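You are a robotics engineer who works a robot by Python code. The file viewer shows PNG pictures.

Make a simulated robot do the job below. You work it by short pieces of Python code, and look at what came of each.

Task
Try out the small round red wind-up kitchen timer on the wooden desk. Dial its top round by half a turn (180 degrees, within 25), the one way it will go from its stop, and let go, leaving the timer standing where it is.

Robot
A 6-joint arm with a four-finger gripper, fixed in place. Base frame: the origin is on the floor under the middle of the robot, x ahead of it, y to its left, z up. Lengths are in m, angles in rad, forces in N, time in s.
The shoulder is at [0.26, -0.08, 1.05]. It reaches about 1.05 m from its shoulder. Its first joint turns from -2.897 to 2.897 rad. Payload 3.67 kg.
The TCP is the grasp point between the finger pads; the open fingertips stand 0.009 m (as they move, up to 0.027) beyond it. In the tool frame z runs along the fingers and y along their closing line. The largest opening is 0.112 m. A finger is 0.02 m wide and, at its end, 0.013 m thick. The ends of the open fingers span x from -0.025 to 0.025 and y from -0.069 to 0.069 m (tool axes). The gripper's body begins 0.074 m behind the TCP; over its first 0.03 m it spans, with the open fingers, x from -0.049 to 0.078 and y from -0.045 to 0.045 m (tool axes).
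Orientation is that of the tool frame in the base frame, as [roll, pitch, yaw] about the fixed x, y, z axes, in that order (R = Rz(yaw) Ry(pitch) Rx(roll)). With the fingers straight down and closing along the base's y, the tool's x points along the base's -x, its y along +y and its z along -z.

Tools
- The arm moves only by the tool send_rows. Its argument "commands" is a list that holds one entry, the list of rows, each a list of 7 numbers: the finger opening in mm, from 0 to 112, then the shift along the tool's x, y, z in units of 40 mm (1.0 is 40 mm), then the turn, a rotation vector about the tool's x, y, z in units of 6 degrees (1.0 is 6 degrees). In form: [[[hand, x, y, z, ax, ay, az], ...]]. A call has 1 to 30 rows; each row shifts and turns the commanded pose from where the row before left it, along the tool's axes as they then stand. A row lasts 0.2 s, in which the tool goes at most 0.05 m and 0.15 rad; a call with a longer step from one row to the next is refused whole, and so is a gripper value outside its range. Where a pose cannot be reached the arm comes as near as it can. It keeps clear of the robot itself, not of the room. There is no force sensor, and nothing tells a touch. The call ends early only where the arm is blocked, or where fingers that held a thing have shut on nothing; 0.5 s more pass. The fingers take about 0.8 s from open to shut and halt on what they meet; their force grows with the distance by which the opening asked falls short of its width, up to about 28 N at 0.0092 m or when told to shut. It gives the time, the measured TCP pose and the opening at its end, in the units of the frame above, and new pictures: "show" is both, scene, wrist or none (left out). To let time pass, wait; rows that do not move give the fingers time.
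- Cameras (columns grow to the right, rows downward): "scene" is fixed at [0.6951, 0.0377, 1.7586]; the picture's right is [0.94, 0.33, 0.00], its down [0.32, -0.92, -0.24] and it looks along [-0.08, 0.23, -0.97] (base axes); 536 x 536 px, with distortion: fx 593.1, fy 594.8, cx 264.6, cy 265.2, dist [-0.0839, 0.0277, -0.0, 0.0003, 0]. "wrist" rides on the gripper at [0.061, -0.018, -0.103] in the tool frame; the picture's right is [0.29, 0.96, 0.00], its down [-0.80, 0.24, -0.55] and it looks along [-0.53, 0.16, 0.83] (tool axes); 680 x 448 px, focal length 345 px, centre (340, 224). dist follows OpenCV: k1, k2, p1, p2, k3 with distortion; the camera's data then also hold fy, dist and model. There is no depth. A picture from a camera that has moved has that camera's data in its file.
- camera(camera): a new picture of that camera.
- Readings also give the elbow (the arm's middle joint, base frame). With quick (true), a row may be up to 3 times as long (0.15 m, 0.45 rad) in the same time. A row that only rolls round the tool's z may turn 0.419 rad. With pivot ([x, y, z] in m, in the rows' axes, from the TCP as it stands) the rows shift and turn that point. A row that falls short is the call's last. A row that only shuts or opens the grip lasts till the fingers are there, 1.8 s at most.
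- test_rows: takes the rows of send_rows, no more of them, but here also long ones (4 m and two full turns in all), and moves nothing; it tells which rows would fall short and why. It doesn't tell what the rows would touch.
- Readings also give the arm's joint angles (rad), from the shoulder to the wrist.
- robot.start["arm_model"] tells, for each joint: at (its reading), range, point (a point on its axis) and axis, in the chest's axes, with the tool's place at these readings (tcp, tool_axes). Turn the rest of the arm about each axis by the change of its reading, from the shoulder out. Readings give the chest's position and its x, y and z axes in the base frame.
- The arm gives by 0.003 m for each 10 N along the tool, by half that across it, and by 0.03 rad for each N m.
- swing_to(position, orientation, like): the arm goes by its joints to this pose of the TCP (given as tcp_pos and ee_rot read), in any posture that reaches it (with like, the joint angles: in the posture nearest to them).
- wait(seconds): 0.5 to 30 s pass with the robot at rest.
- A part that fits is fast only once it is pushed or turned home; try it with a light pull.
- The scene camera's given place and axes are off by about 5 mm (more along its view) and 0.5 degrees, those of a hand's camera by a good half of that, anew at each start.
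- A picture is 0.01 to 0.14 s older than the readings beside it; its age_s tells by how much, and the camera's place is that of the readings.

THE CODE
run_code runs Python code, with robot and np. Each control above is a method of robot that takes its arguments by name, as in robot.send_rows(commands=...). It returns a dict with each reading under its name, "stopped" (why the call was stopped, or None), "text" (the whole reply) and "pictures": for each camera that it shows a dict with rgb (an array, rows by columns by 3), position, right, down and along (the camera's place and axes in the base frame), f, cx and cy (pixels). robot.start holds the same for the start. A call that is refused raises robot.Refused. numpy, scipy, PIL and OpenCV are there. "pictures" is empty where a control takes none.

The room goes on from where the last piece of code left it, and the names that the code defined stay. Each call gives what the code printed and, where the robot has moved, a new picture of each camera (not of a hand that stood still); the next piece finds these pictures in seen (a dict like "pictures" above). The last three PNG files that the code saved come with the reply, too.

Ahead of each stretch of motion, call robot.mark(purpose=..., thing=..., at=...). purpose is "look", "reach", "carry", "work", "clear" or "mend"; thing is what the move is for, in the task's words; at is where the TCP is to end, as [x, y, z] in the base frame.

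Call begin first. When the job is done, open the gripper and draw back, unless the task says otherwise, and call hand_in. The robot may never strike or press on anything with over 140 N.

Request:
begin()

```text
The code runs in /workdir/runs/start0.
time: 0.0
tcp_pos: [0.4629, 0.4038, 1.0774]
ee_rot: [3.141, 0.001, 3.14]
gripper_width: 0.112
joint angles: [-1.307, 0.298, 0.0, 1.721, 0.0, 1.119, 1.306]
elbow: [0.3024, 0.0766, 1.4447]
chest position: [0.2616, 0.0009, 1.0491]
chest axes: [[1.0, 0.0, -0.0012], [0.0, 1.0, -0.0008], [0.0012, 0.0008, 1.0]]
at 0 s; pictures: scene, wrist
```

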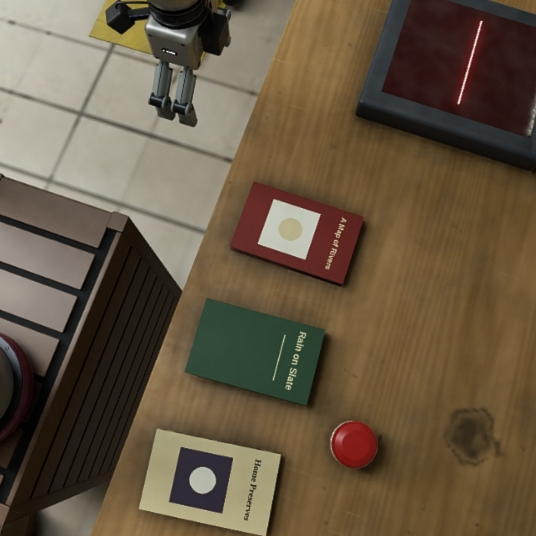

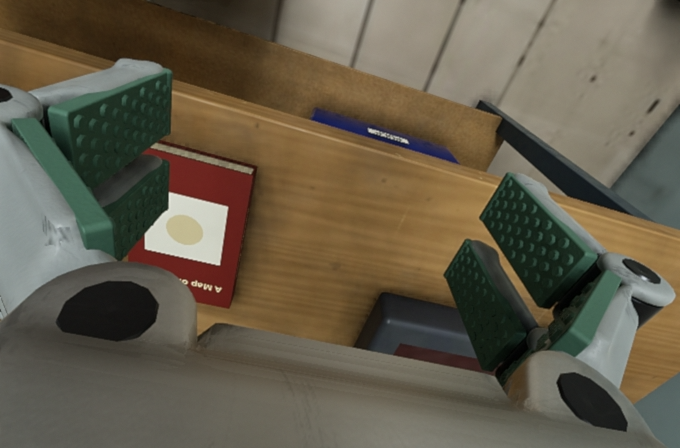

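```python
import cv2, json
from PIL import Image
s=robot.start
for k,v in s.items():
    if k!='pictures': print(k,v)
for k,p in s['pictures'].items():
    print(k,{a:b for a,b in p.items() if a!='rgb'})
im=s['pictures']['scene']['rgb']
Image.fromarray(im[400:490,310:400]).resize((900,900),Image.BICUBIC).save('a.png')
Image.fromarray(im).resize((1072,1072),Image.BICUBIC).save('b.png')
Image.fromarray(s['pictures']['wrist']['rgb']).resize((1360,896),Image.BICUBIC).save('c.png')
```

```text
stopped None
text time: 0.0
tcp_pos: [0.4629, 0.4038, 1.0774]
ee_rot: [3.141, 0.001, 3.14]
gripper_width: 0.112
joint angles: [-1.307, 0.298, 0.0, 1.721, 0.0, 1.119, 1.306]
elbow: [0.3024, 0.0766, 1.4447]
chest position: [0.2616, 0.0009, 1.0491]
chest axes: [[1.0, 0.0, -0.0012], [0.0, 1.0, -0.0008], [0.0012, 0.0008, 1.0]]
time 0.0
tcp_pos [0.4629, 0.4038, 1.0774]
ee_rot [3.141, 0.001, 3.14]
gripper_width 0.112
joint angles [-1.307, 0.298, 0.0, 1.721, 0.0, 1.119, 1.306]
elbow [0.3024, 0.0766, 1.4447]
chest position [0.2616, 0.0009, 1.0491]
chest axes [[1.0, 0.0, -0.0012], [0.0, 1.0, -0.0008], [0.0012, 0.0008, 1.0]]
arm_model {'at': [-1.30708, 0.29897, 0.0, 1.72159, 0.00035, 1.11841, 1.30638], 'range': [[-2.86234, 2.86234], [-1.46608, 2.05949], [0.0, 0.0], [0.03491, 2.56563], [-2.86234, 2.86234], [-2.00713, 2.00713], [-3.00197, 3.00197]], 'point': [[-0.0011, -0.0808, -0.149], [-0.0013, -0.0809, 0.001], [0.0084, -0.0448, 0.1226], [0.0408, 0.0763, 0.3946], [0.0736, 0.1977, 0.3785], [0.2003, 0.4021, 0.2677], [0.2005, 0.4024, 0.1977]], 'axis': [[0.0012, 0.0008, -1.0], [-0.9654, 0.2607, -0.0009], [0.0, 0.0, 0.0], [-0.9654, 0.2607, -0.0009], [0.2353, 0.8698, -0.4336], [-0.9654, 0.2608, -0.0006], [0.0016, 0.0035, -1.0]], 'slides': [False, False, False, False, False, False, False], 'tcp': [0.2007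, 0.4029, 0.0312], 'tool_axes': [[-1.0, -0.0006, -0.0016], [-0.0006, 1.0, 0.0035], [0.0016, 0.0035, -1.0]]}
scene {'position': array([0.6951, 0.0377, 1.7586]), 'right': array([0.9446, 0.3283, 0.    ]), 'down': array([ 0.3189, -0.9173, -0.2384]), 'along': array([-0.0783,  0.2251, -0.9712]), 'f': 593.1, 'cx': 264.6, 'cy': 265.2, 'fy': 594.8, 'dist': array([-0.0839,  0.0277, -0.    ,  0.0003,  0.    ]), 'model': 'radial', 'age_s': 0.048}
wrist {'position': array([0.4028, 0.3867, 1.1802]), 'right': array([-0.2874,  0.9578,  0.0045]), 'down': array([0.7988, 0.2371, 0.5529]), 'along': array([ 0.5286,  0.1625, -0.8332]), 'f': 344.9, 'cx': 340.0, 'cy': 224.0, 'age_s': 0.031}
at 0 s; pictures: a.png, b.png, c.png
```

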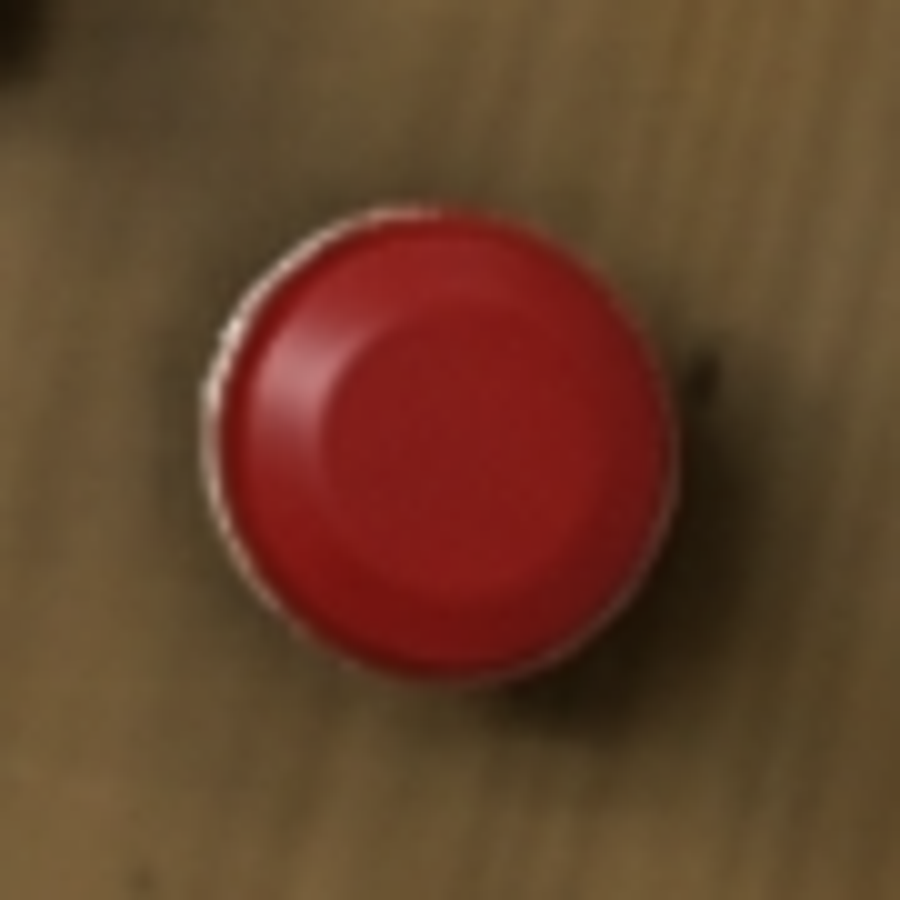

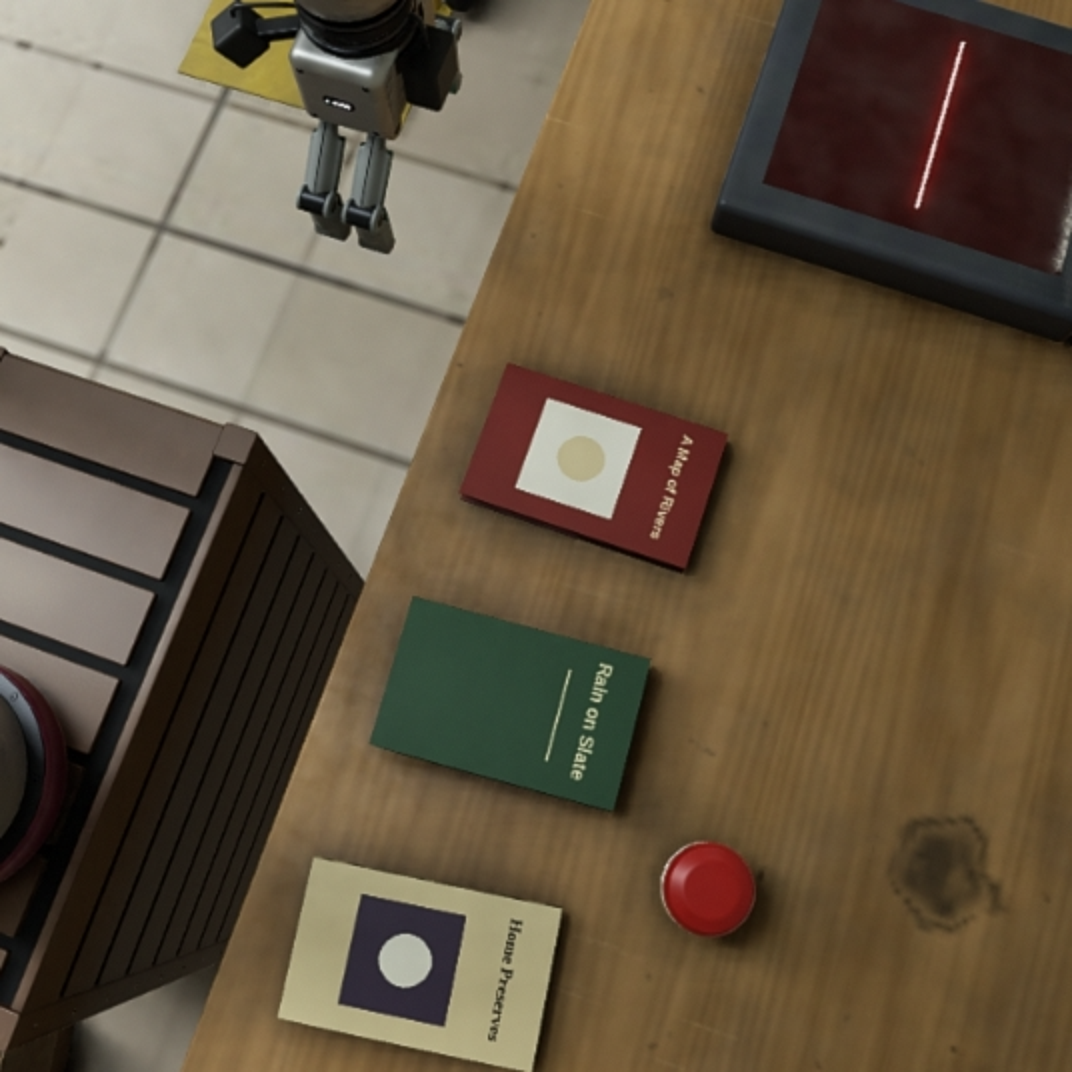

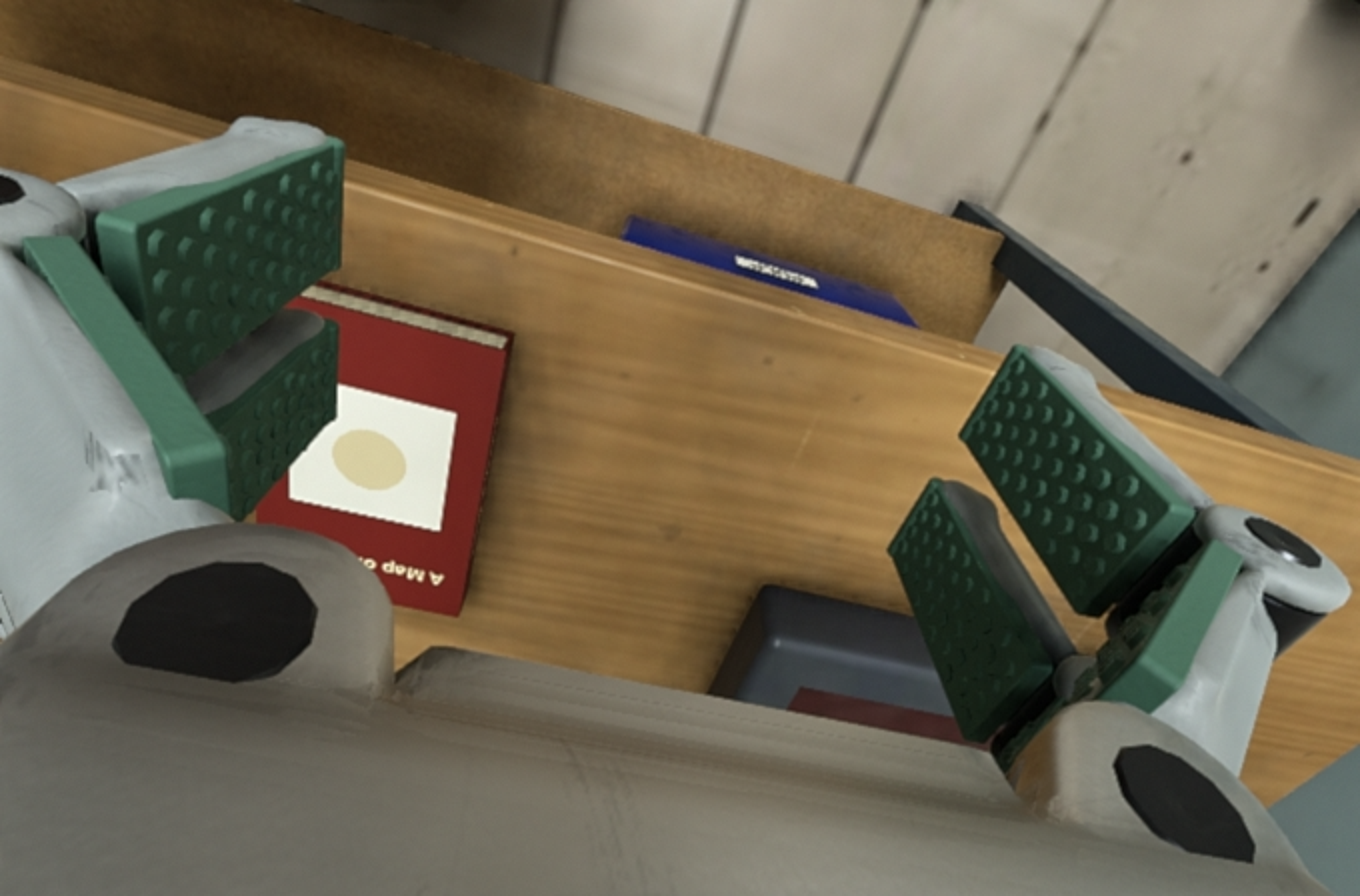

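```python
def ray(p,u,v):
    if 'dist' in p:
        K=np.array([[p['f'],0,p['cx']],[0,p['fy'],p['cy']],[0,0,1]])
        x,y=cv2.undistortPoints(np.array([[[u,v]]],float),K,np.array(p['dist'],float))[0,0]
    else:
        x,y=(u-p['cx'])/p['f'],(v-p['cy'])/p['f']
    d=np.array(p['along'])+x*np.array(p['right'])+y*np.array(p['down'])
    return np.array(p['position']),d/np.linalg.norm(d)
def proj(p,X):
    X=np.atleast_2d(X)-np.array(p['position'])
    z=X@np.array(p['along']);x=X@np.array(p['right'])/z;y=X@np.array(p['down'])/z
    if 'dist' in p:
        k1,k2,p1,p2,k3=p['dist'];r2=x*x+y*y;g=1+k1*r2+k2*r2**2+k3*r2**3
        x,y=x*g+2*p1*x*y+p2*(r2+2*x*x),y*g+p1*(r2+2*y*y)+2*p2*x*y
    return np.c_[p['cx']+p['f']*x,p['cy']+p.get('fy',p['f'])*y]
def tri(rs):
    A=np.zeros((3,3));b=np.zeros(3)
    for o,d in rs:
        M=np.eye(3)-np.outer(d,d);A+=M;b+=M@o
    X=np.linalg.solve(A,b)
    return X,[np.linalg.norm(np.cross(X-o,d)) for o,d in rs]
def onz(p,u,v,z):
    o,d=ray(p,u,v);return o+d*(z-o[2])/d[2]
S0=s['pictures']['scene'];W0=s['pictures']['wrist']
for a,b in [((508,364),(510,349)),((728,434),(460,614)),((547,398),(457,412)),((642,428),(441,531)),((611,519),(289,498)),((581,458),(368,460))]:
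    print(tri([ray(S0,a[0]/2-.5,a[1]/2-.5),ray(W0,b[0]/2-.5,b[1]/2-.5)]))
print('knots')
for a,b in [((459,365),(514,250)),((665,293),(672,532)),((571,198),(768,360))]:
    print(tri([ray(S0,a[0]/2-.5,a[1]/2-.5),ray(W0,b[0]/2-.5,b[1]/2-.5)]))
for z in (.72,.75,.78,.81,.84):
    c=onz(S0,354.2,444.2,z);print(z,c,np.linalg.norm(onz(S0,330,444,z)-onz(S0,377.5,444,z)))
```

```text
(array([0.56119743, 0.35610544, 0.88819307]), [np.float64(0.005612246639369863), np.float64(0.005612246639369999)])
(array([0.74136099, 0.35556743, 0.89134042]), [np.float64(0.006039267202268714), np.float64(0.006039267202269033)])
(array([0.59961183, 0.33755751, 0.89267767]), [np.float64(0.005922555372339592), np.float64(0.005922555372339674)])
(array([0.67700267, 0.3380685 , 0.89332745]), [np.float64(0.0058147969227183485), np.float64(0.005814796922718394)])
(array([0.67570065, 0.26099386, 0.89552191]), [np.float64(0.006844777903270266), np.float64(0.006844777903270147)])
(array([0.63943196, 0.29899017, 0.89519992]), [np.float64(0.006674070283319782), np.float64(0.006674070283319751)])
knots
(array([0.52121273, 0.34846435, 0.87202661]), [np.float64(0.006203494928410408), np.float64(0.006203494928410168)])
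(array([0.66056475, 0.46362078, 0.86907744]), [np.float64(0.004615033138009167), np.float64(0.0046150331380093645)])
(array([0.55269967, 0.49926338, 0.86593007]), [np.float64(0.026173654725775892), np.float64(0.026173654725775722)])
0.72 [0.85688103 0.03423854 0.72      ] 0.0807224426210231
0.75 [0.85220798 0.03433853 0.75      ] 0.0783907718347429
0.78 [0.84753493 0.03443851 0.78      ] 0.0760591010484626
0.81 [0.84286188 0.0345385  0.81      ] 0.07372743026218241
0.84 [0.83818883 0.03463848 0.84      ] 0.071395759475902
at 0 s; pictures: none, as the robot has not moved
```

```python
from scipy.spatial.transform import Rotation as Rot
def Rof(r): return Rot.from_euler('xyz',r['ee_rot'])
def Rdown(yaw_deg): return Rot.from_euler('xyz',[np.pi,0,np.pi+np.radians(yaw_deg)])
cur={'p':np.array(s['tcp_pos']),'R':Rof(s)}
def prof(n):
    t=np.arange(1,n+1)/n
    return t*t*(3-2*t)
def rows_for(poses,hands):
    p,R=cur['p'].copy(),cur['R'];rows=[]
    for (p1,R1),h in zip(poses,hands):
        d=R.inv().apply(p1-p)/0.04;a=np.degrees((R.inv()*R1).as_rotvec())/6
        rows.append([float(h),*map(float,d),*map(float,a)]);p,R=p1,R1
    return rows
def line(p1,R1,n):
    p0,R0=cur['p'],cur['R'];rv=(R0.inv()*R1).as_rotvec()
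    return [(p0+(np.array(p1)-p0)*t,R0*Rot.from_rotvec(rv*t)) for t in prof(n)]
def go(poses,hands,show='both'):
    if np.isscalar(hands): hands=[hands]*len(poses)
    r=robot.send_rows(commands=[rows_for(poses,hands)],show=show)
    cur['p'],cur['R']=np.array(poses[-1][0]),poses[-1][1]
    print(r['text']);print('stopped',r['stopped'])
    return r
tgt=[0.735,0.065,0.995]
robot.mark(purpose='reach',thing='red kitchen timer',at=tgt)
r1=go(line(tgt,Rdown(0),15),112)
W1=r1['pictures']['wrist'];S1=r1['pictures']['scene']
Image.fromarray(W1['rgb']).resize((1360,896),Image.BICUBIC).save('c.png')
```

```text
time: 4.1
tcp_pos: [0.7337, 0.0661, 0.9945]
ee_rot: [3.141, -0.001, 3.14]
gripper_width: 0.112
joint angles: [-0.44, 0.319, 0.0, 1.934, 0.002, 0.887, 0.438]
elbow: [0.4147, -0.0064, 1.4384]
joints allow a turn about the tool's z of: [2.443, -3.316]
chest position: [0.2619, -0.0002, 1.0481]
chest axes: [[1.0, 0.0, -0.0015], [0.0, 1.0, -0.0001], [0.0015, 0.0001, 1.0]]
stopped None
at 4 s; pictures: scene, wrist, c.png
```

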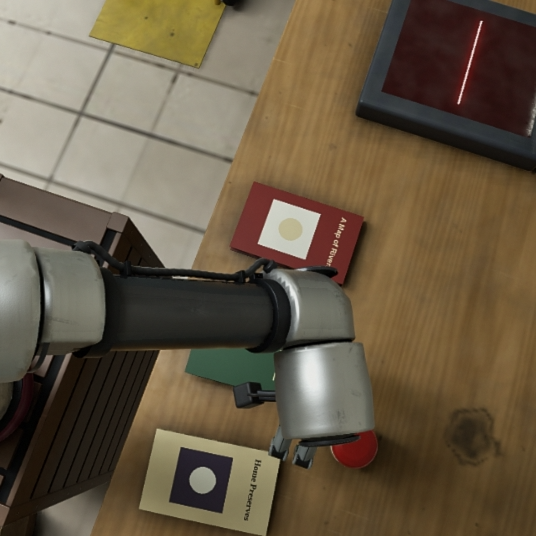

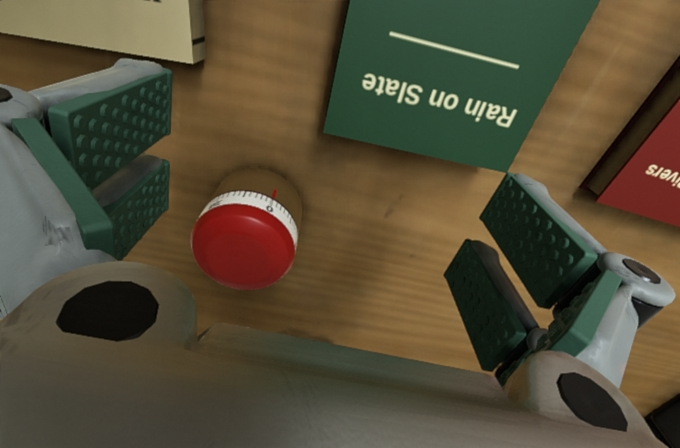

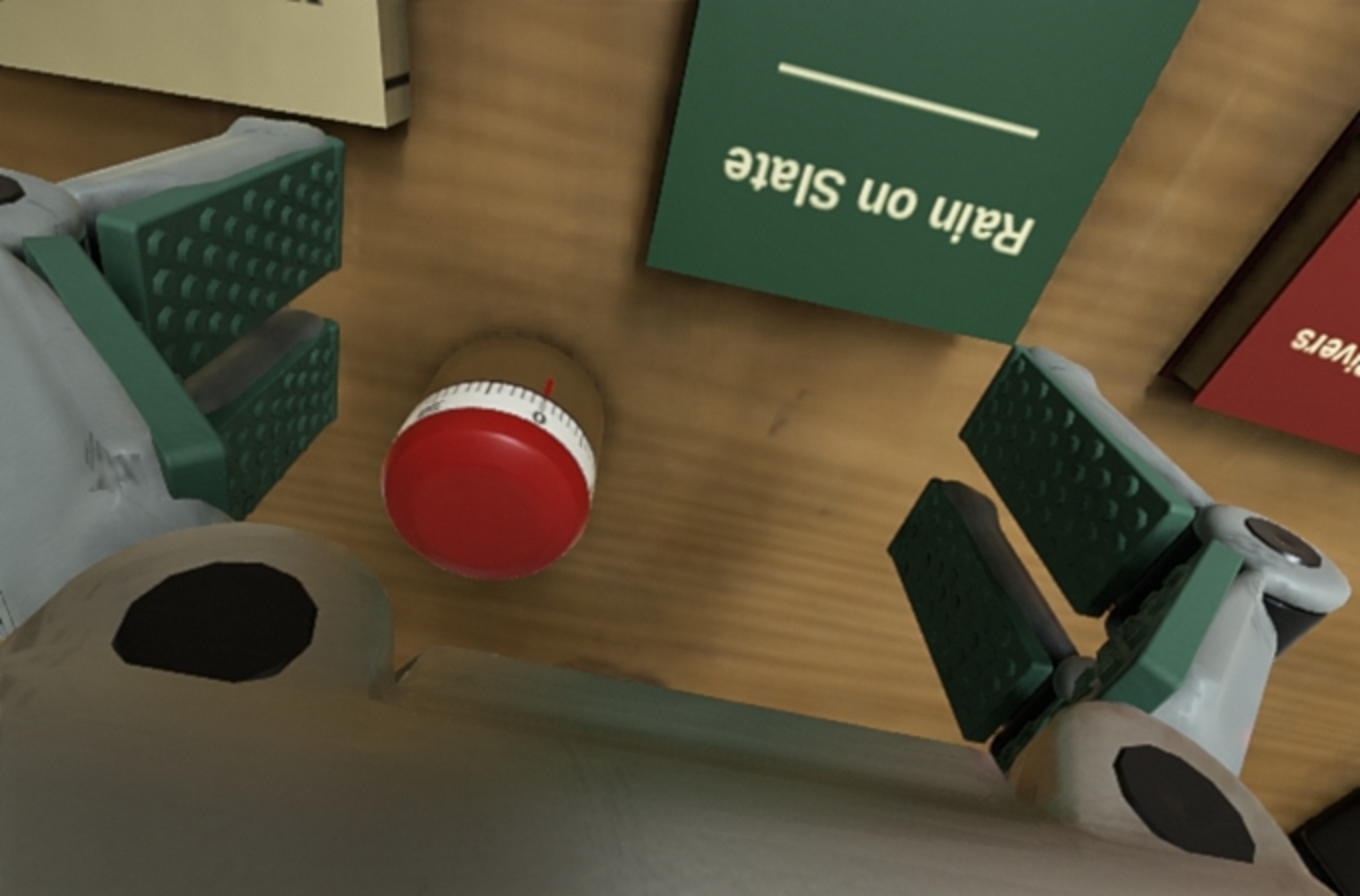

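```python
def avg(cam,n=8):
    ps=[robot.camera(camera=cam)['pictures'][cam] for _ in range(n)]
    p=dict(ps[-1]);p['rgb']=np.mean([q['rgb'].astype(float) for q in ps],0).round().astype(np.uint8);return p
W1=avg('wrist',3)
print({a:b for a,b in W1.items() if a!='rgb'})
Image.fromarray(W1['rgb'][155:300,175:320]).resize((1160,1160),Image.LANCZOS).save('a.png')
Image.fromarray(W1['rgb'][175:255,185:305]).resize((1440,960),Image.LANCZOS).rotate(180).save('b.png')
```

```text
{'position': array([0.6723, 0.0471, 1.0986]), 'right': array([-0.2881,  0.9576,  0.0018]), 'down': array([0.798 , 0.239 , 0.5533]), 'along': array([ 0.5294,  0.1609, -0.833 ]), 'f': 344.9, 'cx': 340.0, 'cy': 224.0, 'age_s': 0.05}
at 4 s; pictures: a.png, b.png
```

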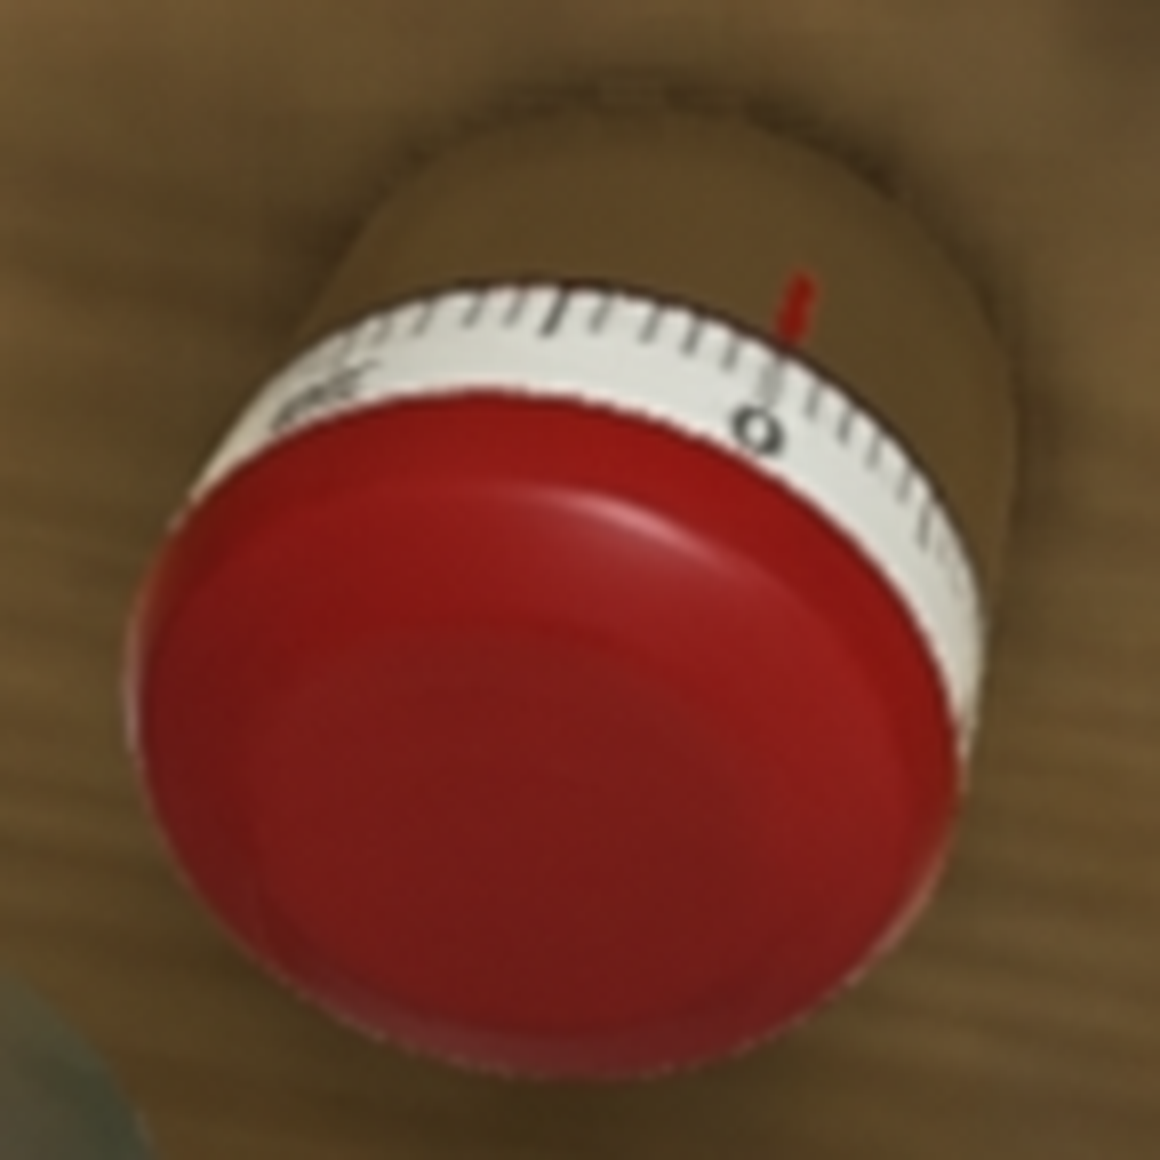

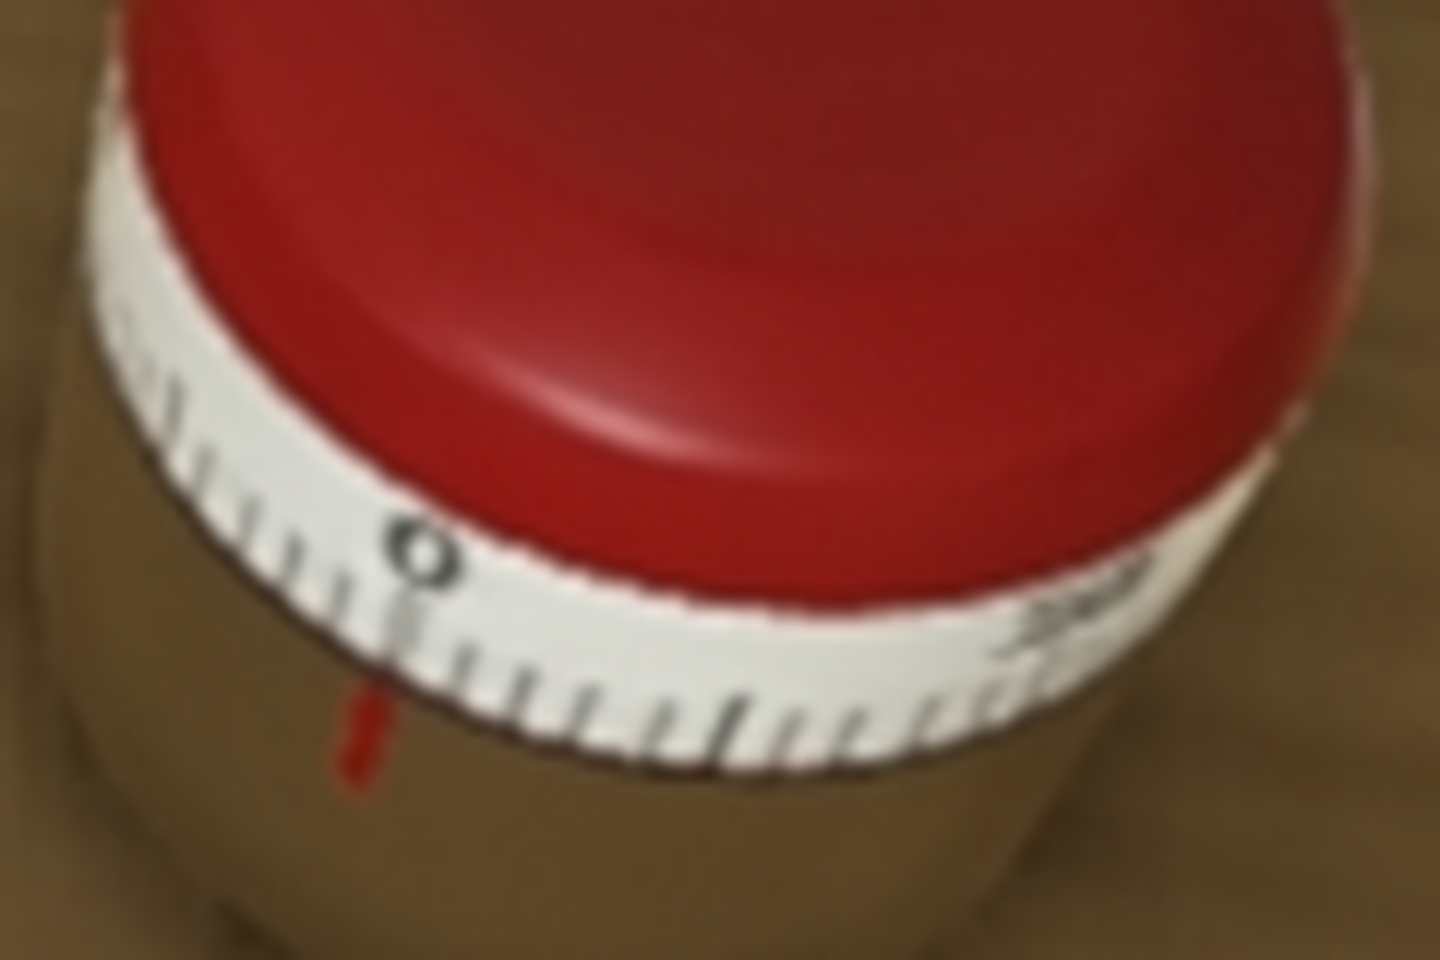

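```python
from scipy.optimize import least_squares
# desk / book features scene vs wrist1
for n,a,b in [('green far -y',(614,810),(647,265)),('green far +y',(650,659),(1016,345)),('cream far +y',(562,908),(386,128)),('red far -y',(686,568),(1195,404)),('mark',(703,748),(787,412))]:
    print(n,tri([ray(S0,a[0]/2-.5,a[1]/2-.5),ray(W1,b[0]/2-.5,b[1]/2-.5)]))
def A(pts): return np.array([(175+x/8-.5,155+y/8-.5) for x,y in pts])
low=A([(260,395),(330,338),(430,296),(540,284),(640,295),(740,330),(830,390),(900,460),(955,545)])
up=A([(200,497),(270,440),(360,405),(480,390),(600,404),(700,438),(800,495),(880,570),(940,670),(965,760),(130,680),(150,790)])
top=A([(250,760),(300,680),(400,630),(500,620),(620,650),(720,725),(785,830),(770,950),(680,1015),(560,1030),(420,1000),(300,920)])
bot=A([(420,175),(500,125),(620,105),(740,120),(830,160),(900,215)])
th=np.linspace(0,2*np.pi,1440)
def circ(c,r,z): return np.c_[c[0]+r*np.cos(th),c[1]+r*np.sin(th),np.full_like(th,z)]
def dist(p,pts,c,r,z):
    q=proj(p,circ(c,r,z));return np.min(np.linalg.norm(pts[:,None]-q[None],axis=2),1)
for z2 in (0.90,0.91,0.92):
    f=lambda x:np.r_[dist(W1,low,x[:2],x[2],x[3]),dist(W1,up,x[:2],x[2],z2),.3*dist(W1,top,x[:2],x[4],x[5]),.3*dist(W1,bot,x[:2],x[2],x[6])]
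    o=least_squares(f,[.825,.035,.033,z2-.01,.02,z2+.015,.87],diff_step=1e-4,x_scale=.01)
    print(z2,o.x.round(4),np.sqrt(np.mean(o.fun**2)), onz(S0,354,444,z2),np.linalg.norm(onz(S0,330,444,z2)-onz(S0,377.5,444,z2)))
    if z2==0.91: X=o.x
def unwrap(p,c,r,z0,z1,a0,a1,sc=12):
    a=np.radians(np.linspace(a0,a1,int(abs(a1-a0)*np.pi/180*r*1000*sc)));z=np.linspace(z1,z0,int((z1-z0)*1000*sc))
    aa,zz=np.meshgrid(a,z);P=np.c_[c[0]+r*np.cos(aa.ravel()),c[1]+r*np.sin(aa.ravel()),zz.ravel()]
    q=proj(p,P).astype(np.float32)
    return cv2.remap(p['rgb'],q[:,0].reshape(aa.shape),q[:,1].reshape(aa.shape),cv2.INTER_LANCZOS4)
Image.fromarray(unwrap(W1,X[:2],X[2],X[3]-.012,.917,95,255,16)).save('a.png')
```

```text
green far -y (array([0.75082677, 0.06248382, 0.86512938]), [np.float64(0.0034975716612451464), np.float64(0.003497571661245135)])
green far +y (array([0.73642416, 0.17830094, 0.89218673]), [np.float64(0.0038788748889476013), np.float64(0.0038788748889475827)])
cream far +y (array([ 0.7298195 , -0.01502761,  0.89714114]), [np.float64(0.007059874282029609), np.float64(0.007059874282029522)])
red far -y (array([0.74008669, 0.2523839 , 0.88956505]), [np.float64(0.004788056300319945), np.float64(0.004788056300320055)])
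mark (array([0.80099358, 0.13255913, 0.84804199]), [np.float64(0.0003650852576374356), np.float64(0.0003650852576373654)])
0.9 [0.8384 0.0242 0.0371 0.8817 0.023  0.9129 0.8434] 0.29522404534975993 [0.82849499 0.03500705 0.9       ] 0.06673241790334151
0.91 [0.8301 0.0253 0.0353 0.8927 0.0219 0.9222 0.8563] 0.29529071735433665 [0.82694135 0.03503842 0.91      ] 0.06595519430791479
0.92 [0.8217 0.0265 0.0334 0.9036 0.0207 0.9315 0.8691] 0.29530041695808656 [0.82538772 0.03506978 0.92      ] 0.06517797071248795
at 4 s; pictures: a.png
```

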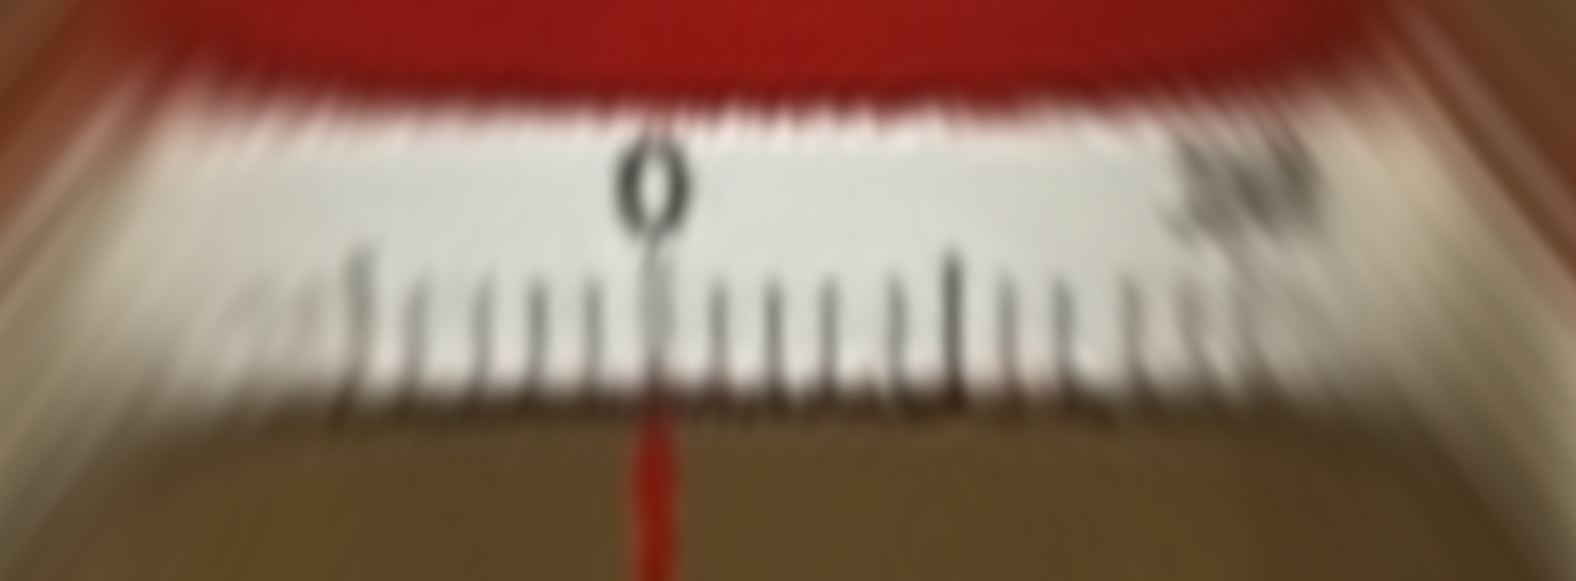

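```python
tgt=[0.778,0.026,0.972]
robot.mark(purpose='reach',thing='red kitchen timer',at=tgt)
r2=go(line(tgt,Rdown(55),11),112)
W2=r2['pictures']['wrist'];S2=r2['pictures']['scene']
q=proj(W2,[.822,.026,.91])[0];print(q)
u0,v0=int(q[0]-90),int(q[1]-90);print(u0,v0)
Image.fromarray(W2['rgb'][v0:v0+180,u0:u0+180]).resize((1080,1080),Image.LANCZOS).save('a.png')
Image.fromarray(unwrap(W2,[.8217,.0265],.0334,.89,.927,140,290,16)).save('b.png')
```

```text
time: 6.6
tcp_pos: [0.7777, 0.0287, 0.9718]
ee_rot: [3.137, 0.008, -2.179]
gripper_width: 0.112
joint angles: [-0.335, 0.417, 0.0, 1.848, 0.009, 0.871, -0.634]
elbow: [0.4603, -0.01, 1.4224]
joints allow a turn about the tool's z of: [3.491, -2.269]
chest position: [0.2621, -0.0003, 1.048]
chest axes: [[1.0, 0.0, -0.0016], [0.0, 1.0, 0.0], [0.0016, 0.0, 1.0]]
stopped None
[257.67517811 168.36276962]
167 78
at 7 s; pictures: scene, wrist, a.png, b.png
```

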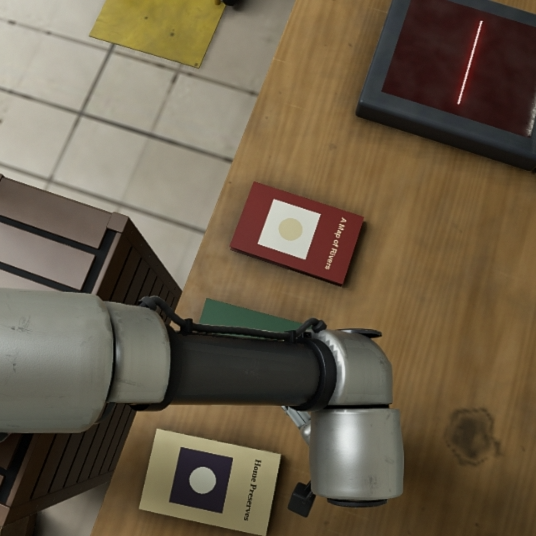

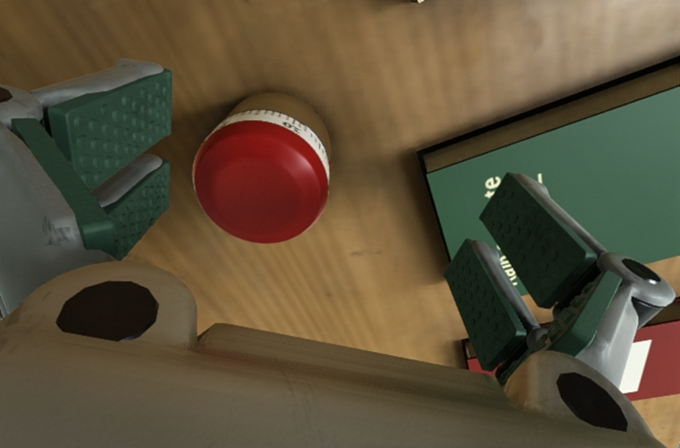

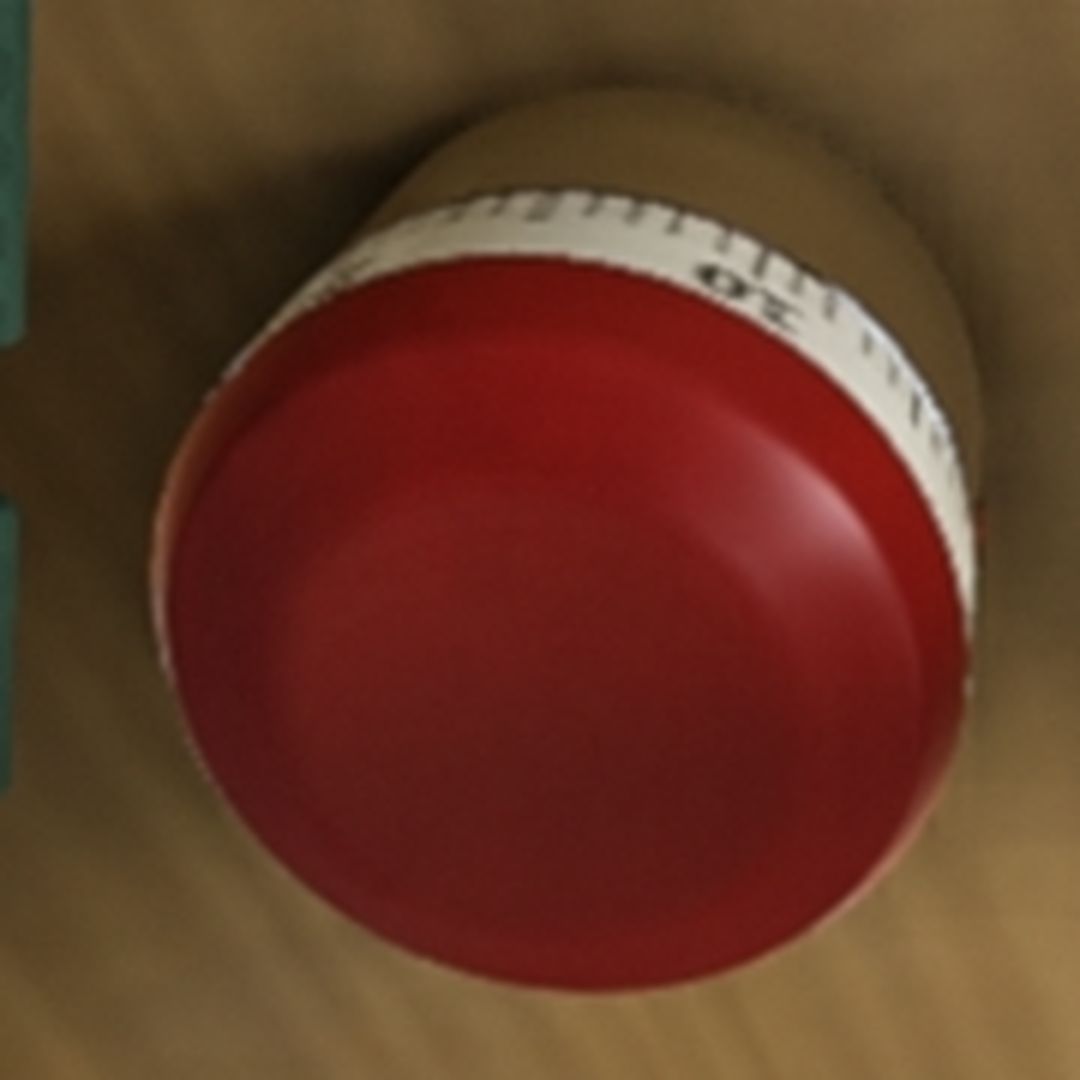

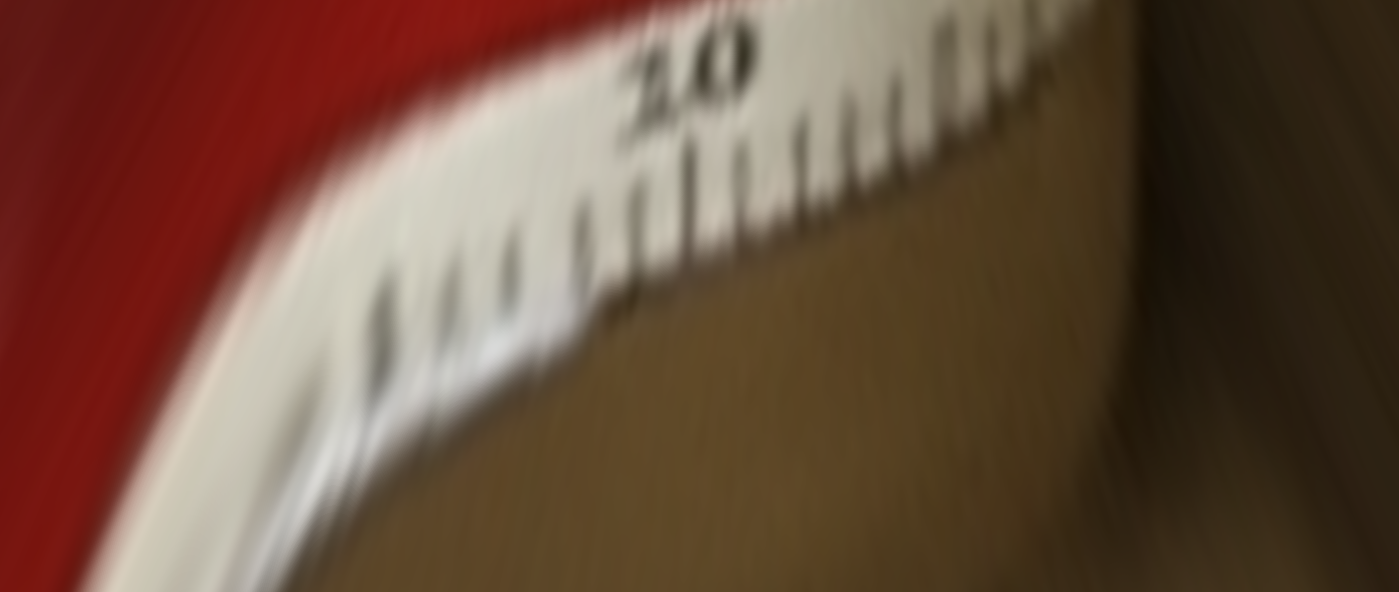

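```python
def B(pts): return np.array([(167+x/6-.5,78+y/6-.5) for x,y in pts])
low2=B([(370,236),(450,203),(560,187),(660,200),(750,235),(830,285),(900,350),(945,420)])
up2=B([(225,385),(300,318),(400,270),(520,254),(640,274),(750,322),(850,400),(920,495),(965,620),(152,580),(165,670)])
top2=B([(265,680),(310,570),(400,500),(520,470),(650,495),(750,570),(812,700),(780,850),(680,925),(560,935),(420,890),(310,790)])
bot2=B([(420,165),(480,120),(560,93),(640,88),(730,103),(810,138)])
def res(x): return np.r_[dist(W1,low,x[:2],x[2],x[3]),dist(W1,up,x[:2],x[2],x[7]),.3*dist(W1,top,x[:2],x[4],x[5]),.3*dist(W1,bot,x[:2],x[2],x[6]),
  dist(W2,low2,x[:2],x[2],x[3]),dist(W2,up2,x[:2],x[2],x[7]),.3*dist(W2,top2,x[:2],x[4],x[5]),.3*dist(W2,bot2,x[:2],x[2],x[6])]
o=least_squares(res,[.825,.026,.034,.9,.021,.93,.865,.917],diff_step=1e-4,x_scale=.01);print(o.x.round(4),np.sqrt(np.mean(o.fun**2)))
for z2 in (0.905,0.91,0.915,0.92):
    f=lambda x:np.r_[dist(W2,low2,x[:2],x[2],x[3]),dist(W2,up2,x[:2],x[2],z2),.3*dist(W2,top2,x[:2],x[4],x[5]),.3*dist(W2,bot2,x[:2],x[2],x[6])]
    o2=least_squares(f,[.825,.026,.033,z2-.015,.02,z2+.015,.87],diff_step=1e-4,x_scale=.01);print(z2,o2.x.round(4),np.sqrt(np.mean(o2.fun**2)))
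print({a:b for a,b in W2.items() if a!='rgb'})
# fingers overlay
R2=Rof(r2);p2=np.array(r2['tcp_pos'])
im=cv2.resize(W2['rgb'],None,fx=3,fy=3,interpolation=cv2.INTER_CUBIC)
for x in (-.025,-.005,.005,.025):
    for y in (-.056,.056):
        q=proj(W2,p2+R2.apply([x,y,.009]))[0];print(x,y,q.round(1))
        cv2.circle(im,tuple(((q+.5)*3).astype(int)),4,(255,255,0),-1)
Image.fromarray(im).save('c.png')
```

```text
[0.8172 0.0286 0.0321 0.9103 0.0202 0.9377 0.8769 0.9274] 1.3383179544376433
0.905 [0.8272 0.0389 0.0371 0.8843 0.0235 0.9159 0.8474] 0.34613181462497167
0.91 [0.8251 0.0367 0.0361 0.8899 0.0228 0.9207 0.8538] 0.3461242903442937
0.915 [0.8231 0.0346 0.0349 0.8954 0.0221 0.9253 0.8605] 0.3468123139581085
0.92 [0.8211 0.0325 0.0338 0.901  0.0214 0.93   0.8672] 0.3462493566642854
{'position': array([ 0.7582, -0.0334,  1.0744]), 'right': array([-0.9501,  0.3119,  0.0036]), 'down': array([0.2602, 0.7862, 0.5605]), 'along': array([ 0.172 ,  0.5334, -0.8282]), 'f': 344.9, 'cx': 340.0, 'cy': 224.0, 'age_s': 0.038}
-0.025 -0.056 [183.8 218.9]
-0.025 0.056 [447.1 280.4]
-0.005 -0.056 [186.4 173.6]
-0.005 0.056 [469.3 245.5]
0.005 -0.056 [187.9 147.8]
0.005 0.056 [481.6 225.9]
0.025 -0.056 [191.4  88.7]
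0.025 0.056 [509.5 181.9]
at 7 s; pictures: none, as the robot has not moved
```

```python
Image.fromarray(W1['rgb'][50:270,30:200]).resize((1020,1320),Image.LANCZOS).save('a.png')
Image.fromarray(W0['rgb'][160:380,430:620]).resize((1140,1320),Image.LANCZOS).save('b.png')
Image.fromarray(W2['rgb']).resize((1360,896),Image.BICUBIC).save('c.png')
```

```text
at 7 s; pictures: a.png, b.png, c.png
```

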